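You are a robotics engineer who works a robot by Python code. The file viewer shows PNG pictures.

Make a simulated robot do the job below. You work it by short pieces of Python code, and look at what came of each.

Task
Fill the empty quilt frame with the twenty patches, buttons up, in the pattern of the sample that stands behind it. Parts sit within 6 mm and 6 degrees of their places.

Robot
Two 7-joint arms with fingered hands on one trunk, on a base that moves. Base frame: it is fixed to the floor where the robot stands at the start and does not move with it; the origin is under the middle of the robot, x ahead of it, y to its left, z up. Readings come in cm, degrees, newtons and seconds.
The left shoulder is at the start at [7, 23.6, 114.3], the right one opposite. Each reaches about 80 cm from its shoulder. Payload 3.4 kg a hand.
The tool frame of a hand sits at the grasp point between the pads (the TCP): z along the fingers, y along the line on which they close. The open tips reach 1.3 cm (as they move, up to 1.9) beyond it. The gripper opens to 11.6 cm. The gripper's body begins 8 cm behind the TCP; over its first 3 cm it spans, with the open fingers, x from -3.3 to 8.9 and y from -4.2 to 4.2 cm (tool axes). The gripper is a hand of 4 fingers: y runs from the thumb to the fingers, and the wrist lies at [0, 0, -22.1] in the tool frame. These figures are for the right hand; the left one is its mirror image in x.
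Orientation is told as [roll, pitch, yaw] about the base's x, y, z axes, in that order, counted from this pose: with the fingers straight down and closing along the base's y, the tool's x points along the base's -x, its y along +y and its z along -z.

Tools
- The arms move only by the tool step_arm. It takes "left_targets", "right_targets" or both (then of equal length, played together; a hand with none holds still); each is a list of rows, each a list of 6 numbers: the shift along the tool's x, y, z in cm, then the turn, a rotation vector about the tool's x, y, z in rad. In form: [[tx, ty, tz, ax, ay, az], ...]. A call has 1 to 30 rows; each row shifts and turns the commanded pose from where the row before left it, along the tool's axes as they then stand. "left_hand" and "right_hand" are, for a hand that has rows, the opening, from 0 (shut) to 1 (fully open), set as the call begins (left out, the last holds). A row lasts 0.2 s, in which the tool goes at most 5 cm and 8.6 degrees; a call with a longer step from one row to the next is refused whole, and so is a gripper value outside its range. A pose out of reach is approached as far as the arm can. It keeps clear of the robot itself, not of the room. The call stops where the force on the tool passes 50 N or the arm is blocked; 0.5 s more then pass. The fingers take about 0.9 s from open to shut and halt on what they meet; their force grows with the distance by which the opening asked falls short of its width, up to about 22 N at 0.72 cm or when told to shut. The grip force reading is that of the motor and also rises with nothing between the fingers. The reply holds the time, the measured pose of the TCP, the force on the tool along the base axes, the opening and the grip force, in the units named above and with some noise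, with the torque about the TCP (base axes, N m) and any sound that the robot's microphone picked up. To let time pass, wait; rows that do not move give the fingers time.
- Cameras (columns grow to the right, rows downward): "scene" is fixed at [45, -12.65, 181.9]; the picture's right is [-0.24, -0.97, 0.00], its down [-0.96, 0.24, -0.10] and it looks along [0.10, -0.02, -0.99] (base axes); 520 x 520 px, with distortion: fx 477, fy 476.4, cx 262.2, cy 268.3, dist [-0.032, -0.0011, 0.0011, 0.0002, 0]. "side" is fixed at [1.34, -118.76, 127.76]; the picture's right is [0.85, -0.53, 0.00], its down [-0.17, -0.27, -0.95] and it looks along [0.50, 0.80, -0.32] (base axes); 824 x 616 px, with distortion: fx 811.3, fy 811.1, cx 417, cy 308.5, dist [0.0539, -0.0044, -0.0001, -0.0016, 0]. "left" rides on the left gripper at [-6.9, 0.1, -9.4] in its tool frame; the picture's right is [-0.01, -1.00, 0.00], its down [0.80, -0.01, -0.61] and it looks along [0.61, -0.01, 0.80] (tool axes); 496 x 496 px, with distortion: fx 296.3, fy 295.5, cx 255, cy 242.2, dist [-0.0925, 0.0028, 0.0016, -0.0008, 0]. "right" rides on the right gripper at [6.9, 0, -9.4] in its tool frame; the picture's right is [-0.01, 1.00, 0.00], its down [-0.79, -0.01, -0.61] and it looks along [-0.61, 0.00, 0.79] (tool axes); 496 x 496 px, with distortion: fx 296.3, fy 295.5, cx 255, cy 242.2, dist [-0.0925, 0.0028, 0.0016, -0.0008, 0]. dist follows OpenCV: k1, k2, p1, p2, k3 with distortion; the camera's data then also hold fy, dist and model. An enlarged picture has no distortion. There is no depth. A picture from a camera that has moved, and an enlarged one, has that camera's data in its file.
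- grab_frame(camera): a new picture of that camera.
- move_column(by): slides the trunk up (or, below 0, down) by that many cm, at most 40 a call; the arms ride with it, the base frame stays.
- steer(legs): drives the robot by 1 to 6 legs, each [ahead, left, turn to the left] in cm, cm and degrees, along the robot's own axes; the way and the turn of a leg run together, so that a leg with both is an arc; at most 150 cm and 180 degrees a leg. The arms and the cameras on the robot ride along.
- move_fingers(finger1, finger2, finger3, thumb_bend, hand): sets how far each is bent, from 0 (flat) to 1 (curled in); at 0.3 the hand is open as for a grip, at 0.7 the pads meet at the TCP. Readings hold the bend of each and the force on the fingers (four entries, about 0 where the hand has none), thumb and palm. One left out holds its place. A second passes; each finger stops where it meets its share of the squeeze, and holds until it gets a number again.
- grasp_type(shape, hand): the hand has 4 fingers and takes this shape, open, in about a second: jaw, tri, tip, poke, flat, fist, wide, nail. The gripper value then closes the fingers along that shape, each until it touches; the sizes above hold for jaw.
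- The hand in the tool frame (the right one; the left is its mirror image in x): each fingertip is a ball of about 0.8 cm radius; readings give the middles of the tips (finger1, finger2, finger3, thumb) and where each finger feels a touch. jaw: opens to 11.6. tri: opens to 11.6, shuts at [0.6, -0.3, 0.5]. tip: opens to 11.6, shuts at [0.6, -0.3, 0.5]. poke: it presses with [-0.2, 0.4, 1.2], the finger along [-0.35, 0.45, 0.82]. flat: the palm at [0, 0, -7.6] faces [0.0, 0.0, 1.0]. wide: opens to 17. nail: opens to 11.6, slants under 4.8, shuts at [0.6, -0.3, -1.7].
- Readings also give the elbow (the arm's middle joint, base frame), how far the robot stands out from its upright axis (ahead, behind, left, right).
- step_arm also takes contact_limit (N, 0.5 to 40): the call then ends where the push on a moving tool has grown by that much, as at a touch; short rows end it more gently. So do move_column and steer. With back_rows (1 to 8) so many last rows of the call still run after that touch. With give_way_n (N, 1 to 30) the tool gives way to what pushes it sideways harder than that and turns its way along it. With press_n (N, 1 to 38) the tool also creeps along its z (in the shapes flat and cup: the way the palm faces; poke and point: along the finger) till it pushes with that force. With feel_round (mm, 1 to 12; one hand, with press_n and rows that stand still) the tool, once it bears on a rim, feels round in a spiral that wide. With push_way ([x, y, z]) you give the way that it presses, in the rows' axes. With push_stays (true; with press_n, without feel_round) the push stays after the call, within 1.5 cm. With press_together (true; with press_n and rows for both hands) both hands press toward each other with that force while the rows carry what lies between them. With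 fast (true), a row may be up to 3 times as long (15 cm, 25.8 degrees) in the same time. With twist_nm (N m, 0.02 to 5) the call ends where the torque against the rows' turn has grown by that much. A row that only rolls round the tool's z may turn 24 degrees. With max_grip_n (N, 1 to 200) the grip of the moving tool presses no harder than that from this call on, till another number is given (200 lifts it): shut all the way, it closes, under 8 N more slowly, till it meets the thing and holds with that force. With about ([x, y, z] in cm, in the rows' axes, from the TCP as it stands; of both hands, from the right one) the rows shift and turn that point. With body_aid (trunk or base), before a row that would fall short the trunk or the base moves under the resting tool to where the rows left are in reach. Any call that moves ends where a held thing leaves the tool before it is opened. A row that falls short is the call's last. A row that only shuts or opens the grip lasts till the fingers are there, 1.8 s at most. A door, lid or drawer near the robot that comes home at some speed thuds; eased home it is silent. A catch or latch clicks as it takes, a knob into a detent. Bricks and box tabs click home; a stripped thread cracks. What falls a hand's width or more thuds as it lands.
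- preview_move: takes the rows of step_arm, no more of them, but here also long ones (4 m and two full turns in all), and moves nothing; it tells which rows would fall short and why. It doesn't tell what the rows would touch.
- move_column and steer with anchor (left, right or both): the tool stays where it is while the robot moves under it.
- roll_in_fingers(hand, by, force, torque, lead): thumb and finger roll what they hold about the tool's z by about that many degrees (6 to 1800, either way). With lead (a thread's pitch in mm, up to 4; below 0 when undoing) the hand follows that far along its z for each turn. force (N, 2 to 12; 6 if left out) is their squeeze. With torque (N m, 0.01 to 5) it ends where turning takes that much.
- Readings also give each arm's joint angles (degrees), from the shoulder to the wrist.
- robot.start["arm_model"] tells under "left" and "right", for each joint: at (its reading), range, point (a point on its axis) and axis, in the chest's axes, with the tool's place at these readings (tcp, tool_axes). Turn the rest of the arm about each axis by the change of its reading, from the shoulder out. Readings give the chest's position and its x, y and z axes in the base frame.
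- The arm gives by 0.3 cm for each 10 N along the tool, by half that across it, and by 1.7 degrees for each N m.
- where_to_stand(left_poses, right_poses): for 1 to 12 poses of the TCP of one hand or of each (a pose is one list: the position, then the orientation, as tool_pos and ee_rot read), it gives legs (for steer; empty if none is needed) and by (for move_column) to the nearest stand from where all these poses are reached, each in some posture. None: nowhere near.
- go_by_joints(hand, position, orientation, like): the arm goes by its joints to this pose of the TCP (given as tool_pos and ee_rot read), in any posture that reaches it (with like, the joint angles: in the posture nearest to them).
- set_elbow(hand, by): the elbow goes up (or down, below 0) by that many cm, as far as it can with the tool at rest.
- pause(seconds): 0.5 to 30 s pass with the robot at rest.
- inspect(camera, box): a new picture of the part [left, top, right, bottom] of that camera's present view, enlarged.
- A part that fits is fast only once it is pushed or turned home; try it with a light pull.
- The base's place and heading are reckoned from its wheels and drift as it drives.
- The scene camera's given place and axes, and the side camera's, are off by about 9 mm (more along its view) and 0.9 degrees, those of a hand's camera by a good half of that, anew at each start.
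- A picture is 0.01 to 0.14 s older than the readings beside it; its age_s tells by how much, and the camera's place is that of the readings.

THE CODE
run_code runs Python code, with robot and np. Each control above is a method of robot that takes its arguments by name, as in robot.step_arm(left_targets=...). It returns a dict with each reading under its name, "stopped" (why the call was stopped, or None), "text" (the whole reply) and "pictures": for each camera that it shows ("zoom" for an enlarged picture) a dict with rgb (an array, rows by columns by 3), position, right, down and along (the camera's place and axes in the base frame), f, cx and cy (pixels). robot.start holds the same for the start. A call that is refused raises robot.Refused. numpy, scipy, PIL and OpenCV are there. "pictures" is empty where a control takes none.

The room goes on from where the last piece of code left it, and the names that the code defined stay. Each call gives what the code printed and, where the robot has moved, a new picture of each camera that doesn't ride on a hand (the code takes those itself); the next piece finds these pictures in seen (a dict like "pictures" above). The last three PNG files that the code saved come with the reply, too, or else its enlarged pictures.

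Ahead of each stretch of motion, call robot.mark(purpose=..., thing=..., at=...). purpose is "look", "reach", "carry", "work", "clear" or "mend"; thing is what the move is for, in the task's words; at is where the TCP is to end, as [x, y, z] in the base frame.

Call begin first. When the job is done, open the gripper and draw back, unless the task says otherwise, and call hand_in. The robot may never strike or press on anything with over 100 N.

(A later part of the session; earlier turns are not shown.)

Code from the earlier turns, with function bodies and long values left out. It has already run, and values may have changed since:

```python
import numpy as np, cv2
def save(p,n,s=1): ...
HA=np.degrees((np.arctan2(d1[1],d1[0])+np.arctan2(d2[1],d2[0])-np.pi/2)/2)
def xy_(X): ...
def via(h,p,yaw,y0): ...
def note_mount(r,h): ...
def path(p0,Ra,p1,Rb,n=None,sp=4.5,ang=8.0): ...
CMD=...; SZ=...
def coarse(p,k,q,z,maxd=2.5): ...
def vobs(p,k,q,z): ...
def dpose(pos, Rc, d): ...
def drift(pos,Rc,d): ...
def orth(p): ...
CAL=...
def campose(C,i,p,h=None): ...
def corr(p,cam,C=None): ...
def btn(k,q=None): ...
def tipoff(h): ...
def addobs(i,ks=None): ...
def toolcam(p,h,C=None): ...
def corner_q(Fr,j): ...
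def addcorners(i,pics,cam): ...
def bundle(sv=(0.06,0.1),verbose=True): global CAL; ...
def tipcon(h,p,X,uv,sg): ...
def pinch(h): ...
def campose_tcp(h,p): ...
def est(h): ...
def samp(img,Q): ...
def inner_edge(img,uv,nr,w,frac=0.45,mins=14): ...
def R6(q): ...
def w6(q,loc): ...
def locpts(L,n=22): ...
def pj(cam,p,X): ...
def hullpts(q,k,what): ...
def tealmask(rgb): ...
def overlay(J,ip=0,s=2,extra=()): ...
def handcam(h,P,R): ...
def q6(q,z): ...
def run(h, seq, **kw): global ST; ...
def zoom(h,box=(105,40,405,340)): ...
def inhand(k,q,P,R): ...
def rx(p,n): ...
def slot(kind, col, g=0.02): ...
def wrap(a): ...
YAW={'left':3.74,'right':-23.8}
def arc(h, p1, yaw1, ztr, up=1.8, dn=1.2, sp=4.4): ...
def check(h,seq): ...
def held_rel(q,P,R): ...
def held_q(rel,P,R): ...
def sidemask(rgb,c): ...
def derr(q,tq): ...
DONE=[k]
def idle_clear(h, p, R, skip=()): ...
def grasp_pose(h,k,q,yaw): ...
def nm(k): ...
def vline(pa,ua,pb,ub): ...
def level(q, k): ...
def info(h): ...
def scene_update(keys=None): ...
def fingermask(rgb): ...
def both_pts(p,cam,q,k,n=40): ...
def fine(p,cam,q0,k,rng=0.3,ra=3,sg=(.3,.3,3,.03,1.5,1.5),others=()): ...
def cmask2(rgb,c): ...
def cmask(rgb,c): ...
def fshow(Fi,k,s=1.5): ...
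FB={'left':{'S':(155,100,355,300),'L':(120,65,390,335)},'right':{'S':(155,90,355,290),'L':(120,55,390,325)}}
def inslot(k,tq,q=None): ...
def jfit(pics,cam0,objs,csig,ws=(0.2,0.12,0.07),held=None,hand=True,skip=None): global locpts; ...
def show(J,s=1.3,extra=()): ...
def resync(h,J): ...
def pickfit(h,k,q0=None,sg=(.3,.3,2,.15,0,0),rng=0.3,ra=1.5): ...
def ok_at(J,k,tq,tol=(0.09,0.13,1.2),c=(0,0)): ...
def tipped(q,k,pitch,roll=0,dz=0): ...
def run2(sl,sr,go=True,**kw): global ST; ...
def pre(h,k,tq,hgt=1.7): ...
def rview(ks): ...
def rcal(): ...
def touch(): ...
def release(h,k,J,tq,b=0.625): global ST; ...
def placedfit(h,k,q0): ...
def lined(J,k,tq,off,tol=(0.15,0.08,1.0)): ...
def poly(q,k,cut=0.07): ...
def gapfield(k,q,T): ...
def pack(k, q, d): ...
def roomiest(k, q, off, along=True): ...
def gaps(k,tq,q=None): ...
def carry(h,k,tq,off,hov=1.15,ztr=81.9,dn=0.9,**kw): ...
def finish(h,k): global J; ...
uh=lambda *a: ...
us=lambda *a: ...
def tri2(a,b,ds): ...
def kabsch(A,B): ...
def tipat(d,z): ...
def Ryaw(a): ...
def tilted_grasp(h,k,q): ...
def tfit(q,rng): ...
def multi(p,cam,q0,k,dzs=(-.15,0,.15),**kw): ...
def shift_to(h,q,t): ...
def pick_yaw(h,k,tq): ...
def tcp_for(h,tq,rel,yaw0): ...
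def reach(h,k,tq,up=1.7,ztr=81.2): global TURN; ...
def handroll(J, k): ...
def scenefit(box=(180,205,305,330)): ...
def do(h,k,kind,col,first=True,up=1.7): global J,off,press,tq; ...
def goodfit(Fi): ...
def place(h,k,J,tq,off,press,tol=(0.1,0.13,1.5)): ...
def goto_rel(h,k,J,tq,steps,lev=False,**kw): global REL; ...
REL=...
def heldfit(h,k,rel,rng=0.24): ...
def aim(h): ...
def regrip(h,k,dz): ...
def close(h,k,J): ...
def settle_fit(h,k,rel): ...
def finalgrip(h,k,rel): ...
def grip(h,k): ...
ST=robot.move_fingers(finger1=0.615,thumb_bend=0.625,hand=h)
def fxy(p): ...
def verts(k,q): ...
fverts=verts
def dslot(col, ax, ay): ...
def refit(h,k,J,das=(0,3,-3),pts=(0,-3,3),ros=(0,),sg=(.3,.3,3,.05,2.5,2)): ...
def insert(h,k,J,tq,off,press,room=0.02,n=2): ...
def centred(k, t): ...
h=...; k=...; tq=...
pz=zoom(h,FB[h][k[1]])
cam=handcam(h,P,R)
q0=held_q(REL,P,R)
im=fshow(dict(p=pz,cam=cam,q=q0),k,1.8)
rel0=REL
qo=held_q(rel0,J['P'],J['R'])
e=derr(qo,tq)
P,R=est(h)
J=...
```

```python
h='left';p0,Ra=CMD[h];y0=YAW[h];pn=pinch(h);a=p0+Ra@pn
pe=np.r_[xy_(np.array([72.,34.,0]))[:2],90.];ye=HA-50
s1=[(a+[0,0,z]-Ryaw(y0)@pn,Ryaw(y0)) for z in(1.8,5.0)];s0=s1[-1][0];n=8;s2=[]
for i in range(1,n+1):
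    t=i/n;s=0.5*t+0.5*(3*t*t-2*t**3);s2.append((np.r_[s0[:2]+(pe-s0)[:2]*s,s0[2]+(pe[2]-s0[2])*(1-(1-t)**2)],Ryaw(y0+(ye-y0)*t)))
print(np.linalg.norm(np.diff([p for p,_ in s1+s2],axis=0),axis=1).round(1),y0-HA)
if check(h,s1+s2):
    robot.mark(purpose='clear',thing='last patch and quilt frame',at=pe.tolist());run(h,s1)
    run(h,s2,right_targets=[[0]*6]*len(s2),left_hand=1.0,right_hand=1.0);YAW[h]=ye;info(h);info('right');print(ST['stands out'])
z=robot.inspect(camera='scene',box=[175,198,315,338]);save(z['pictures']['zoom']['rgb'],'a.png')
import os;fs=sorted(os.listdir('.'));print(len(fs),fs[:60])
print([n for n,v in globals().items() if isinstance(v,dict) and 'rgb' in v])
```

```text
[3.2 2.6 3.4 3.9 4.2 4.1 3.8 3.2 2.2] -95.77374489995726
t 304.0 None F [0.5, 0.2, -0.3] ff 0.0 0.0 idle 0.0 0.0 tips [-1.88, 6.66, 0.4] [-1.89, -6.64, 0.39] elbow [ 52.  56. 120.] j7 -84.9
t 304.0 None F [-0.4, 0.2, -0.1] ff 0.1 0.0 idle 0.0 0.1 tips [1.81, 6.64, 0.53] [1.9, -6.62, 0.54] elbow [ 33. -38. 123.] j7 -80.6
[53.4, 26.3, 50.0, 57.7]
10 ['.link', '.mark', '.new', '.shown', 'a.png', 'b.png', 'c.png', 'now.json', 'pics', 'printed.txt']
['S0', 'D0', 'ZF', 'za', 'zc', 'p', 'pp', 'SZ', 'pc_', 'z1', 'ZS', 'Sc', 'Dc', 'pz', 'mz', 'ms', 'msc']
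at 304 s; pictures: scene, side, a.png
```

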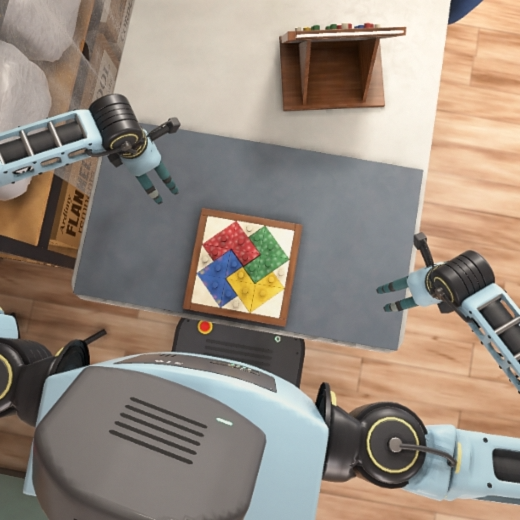

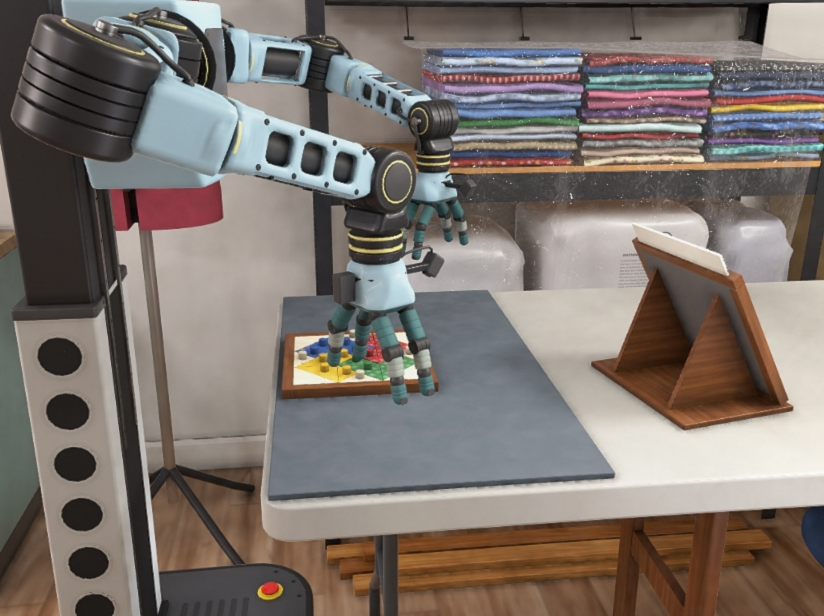

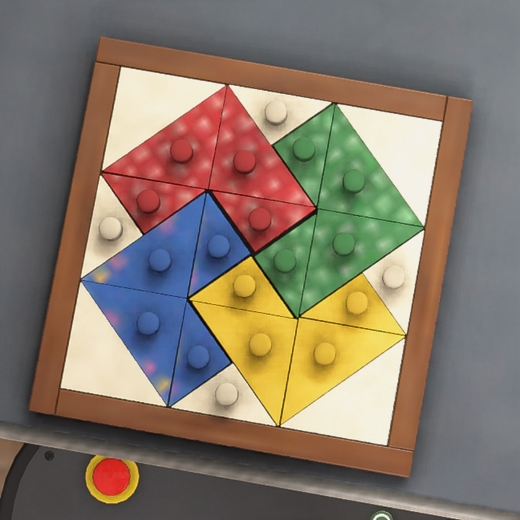

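```python
names=['S0','D0','ZF','za','zc','pp','SZ','pc_','z1','ZS','Sc','Dc']
ims=[]
for n_ in names:
    im=cv2.resize(np.ascontiguousarray(globals()[n_]['rgb']),(300,300),interpolation=cv2.INTER_AREA);cv2.putText(im,n_,(5,20),0,0.7,(255,0,255),2);ims.append(im)
save(np.vstack([np.hstack(ims[i:i+4]) for i in(0,4,8)]),'b.png')
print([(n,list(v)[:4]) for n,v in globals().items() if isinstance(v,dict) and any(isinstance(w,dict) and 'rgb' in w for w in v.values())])
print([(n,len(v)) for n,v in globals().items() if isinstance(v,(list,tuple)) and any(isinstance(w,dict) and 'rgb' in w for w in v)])
JS=scenefit();Hf=CAL['F'][3];c=2*Hf/3
def ideal(kind,col):
    n='rgyb'.index(col);a=c/2
    V={'A':[(-a,a),(-a,3*a),(-3*a,a)],'W':[(0,2*a),(a,3*a),(-a,3*a)],'C':[(-2*a,0),(-a,a),(-3*a,a)],'B':[(-a,a),(a,a),(-a,3*a)],'D':[(0,0),(a,a),(-a,a)]}[kind]
    V=np.array([rx(np.array(v,float),n) for v in V]);return V
for kk in DONE:
    V=fverts(kk,JS['Q'][kk]);best=min(((np.linalg.norm(V.mean(0)-ideal(kd,cl).mean(0)),kd,cl) for kd in 'AWCBD' for cl in 'rgyb'));W=ideal(*best[1:])
    an=lambda X:np.degrees(np.arctan2(*(X[0]-X.mean(0))[::-1]))
    print(kk,best[1:],'off cm',round(best[0],2),'deg',round(wrap(an(V)-an(W)),1),JS['N'].get(kk))
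```

```text
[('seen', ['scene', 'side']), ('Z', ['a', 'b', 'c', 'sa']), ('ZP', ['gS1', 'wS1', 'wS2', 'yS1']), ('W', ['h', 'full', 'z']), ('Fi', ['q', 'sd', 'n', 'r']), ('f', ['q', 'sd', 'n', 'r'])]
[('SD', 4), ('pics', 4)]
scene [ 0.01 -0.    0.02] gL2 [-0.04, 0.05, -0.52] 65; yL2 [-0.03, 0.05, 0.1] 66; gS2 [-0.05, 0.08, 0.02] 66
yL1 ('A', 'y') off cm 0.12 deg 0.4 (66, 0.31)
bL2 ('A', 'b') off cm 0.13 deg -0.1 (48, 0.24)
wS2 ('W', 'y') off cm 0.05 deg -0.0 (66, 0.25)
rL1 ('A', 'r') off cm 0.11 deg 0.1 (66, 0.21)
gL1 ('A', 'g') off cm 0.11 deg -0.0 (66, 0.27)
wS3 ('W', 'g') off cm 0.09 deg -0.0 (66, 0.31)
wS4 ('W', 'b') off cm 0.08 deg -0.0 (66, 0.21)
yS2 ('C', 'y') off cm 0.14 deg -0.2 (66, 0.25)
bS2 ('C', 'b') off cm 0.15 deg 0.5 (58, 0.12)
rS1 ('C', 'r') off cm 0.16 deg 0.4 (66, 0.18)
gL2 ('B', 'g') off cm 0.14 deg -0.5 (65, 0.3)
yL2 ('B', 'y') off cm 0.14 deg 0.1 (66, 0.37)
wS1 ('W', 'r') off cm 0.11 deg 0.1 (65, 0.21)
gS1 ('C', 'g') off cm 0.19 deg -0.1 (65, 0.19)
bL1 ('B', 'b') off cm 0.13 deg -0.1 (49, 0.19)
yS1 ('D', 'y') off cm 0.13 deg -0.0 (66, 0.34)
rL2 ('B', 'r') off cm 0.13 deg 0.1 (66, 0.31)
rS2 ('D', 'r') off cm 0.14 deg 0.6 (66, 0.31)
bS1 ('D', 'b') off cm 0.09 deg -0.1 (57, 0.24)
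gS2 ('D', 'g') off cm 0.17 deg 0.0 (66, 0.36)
at 304 s; pictures: b.png
```

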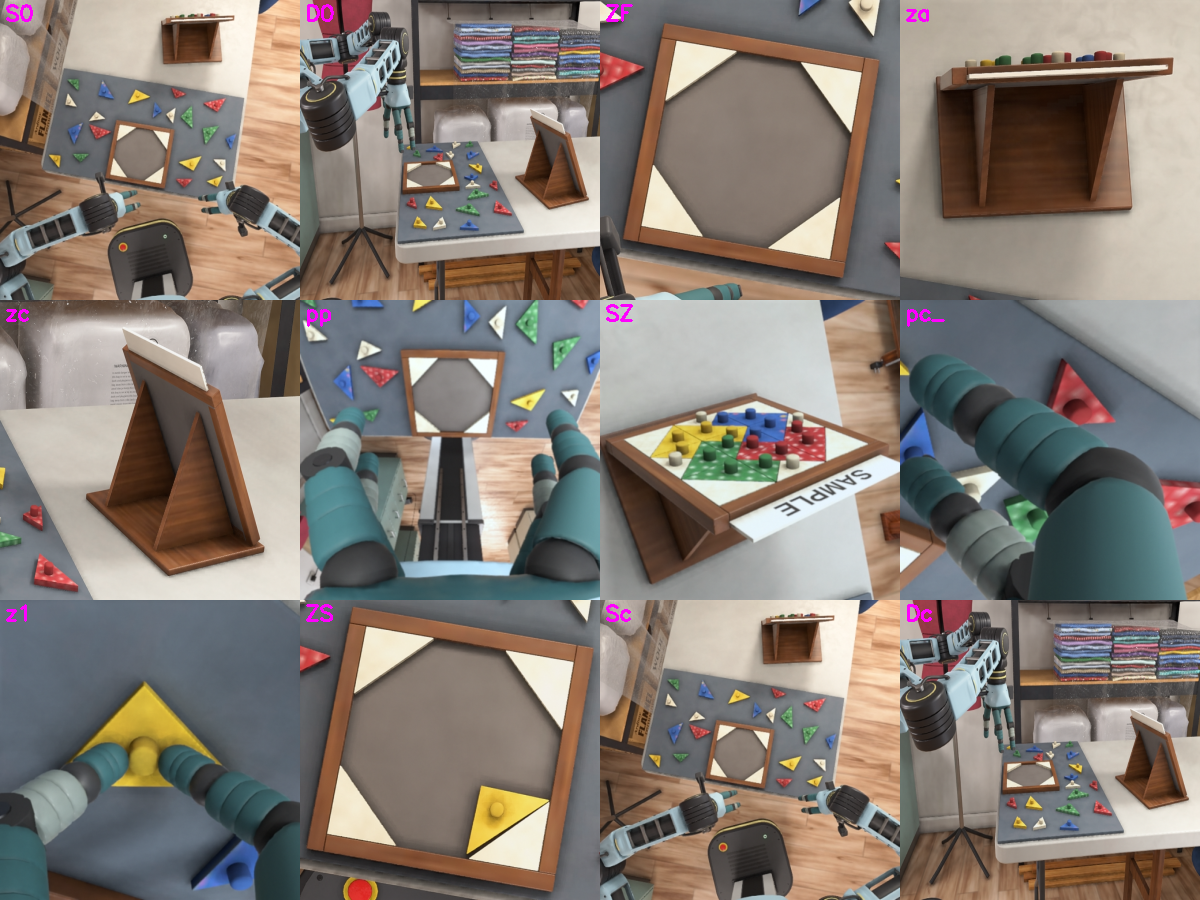

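```python
im=np.ascontiguousarray(SZ['rgb']);sy,sx=im.shape[0]/300,im.shape[1]/300
src=np.float32([[268,145],[122,212],[22,143],[157,100]])*np.float32([sx,sy]);dst=np.float32([[50,50],[450,50],[450,450],[50,450]])
A_=cv2.warpPerspective(im,cv2.getPerspectiveTransform(src.astype(np.float32),dst),(500,500),flags=cv2.INTER_CUBIC)
im2=np.ascontiguousarray(z['pictures']['zoom']['rgb']);B_=cv2.warpPerspective(im2,cv2.getPerspectiveTransform(np.float32([[121,67],[442,121],[388,445],[61,389]]),dst),(500,500),flags=cv2.INTER_CUBIC)
save(np.hstack([A_,B_]),'a.png')
z2=robot.inspect(camera='side',box=[270,310,450,410]);save(z2['pictures']['zoom']['rgb'],'b.png')
```

```text
at 304 s; pictures: a.png, b.png
```

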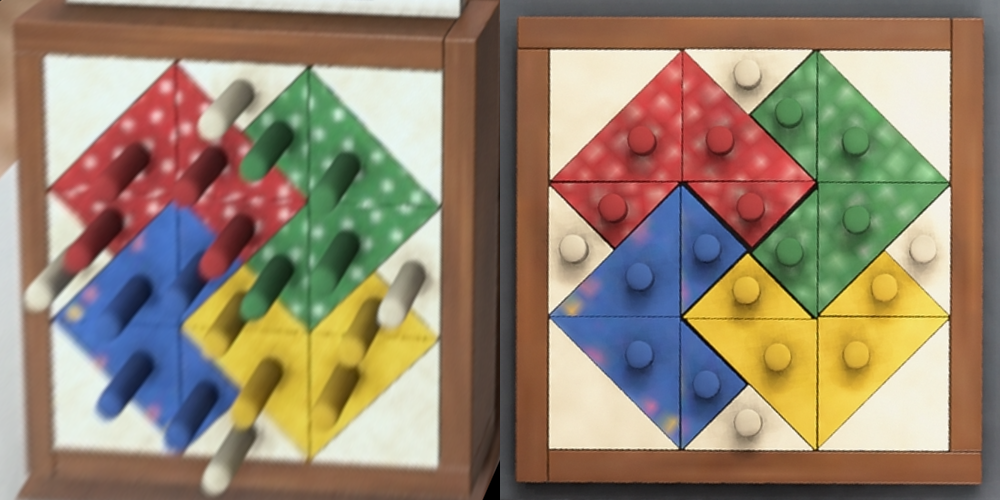

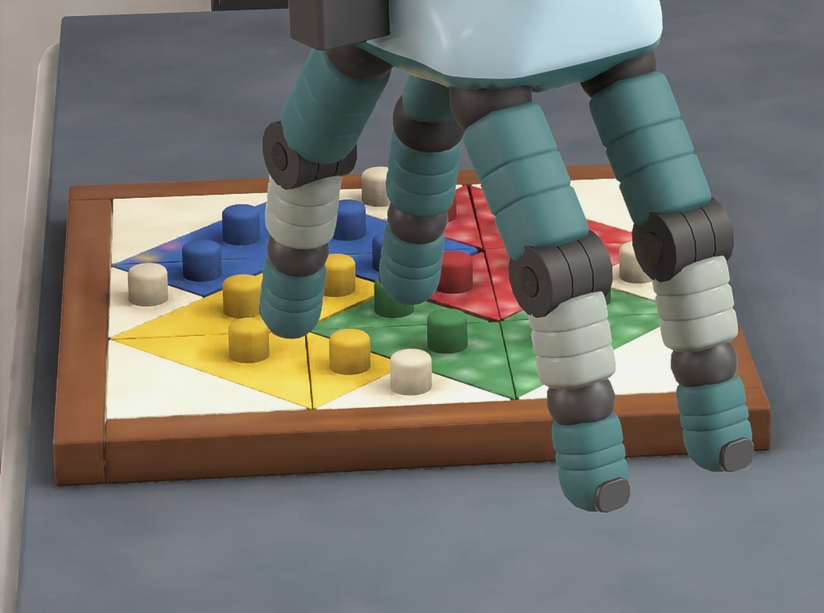

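Request:
hand_in()

```text
Handed in.
```

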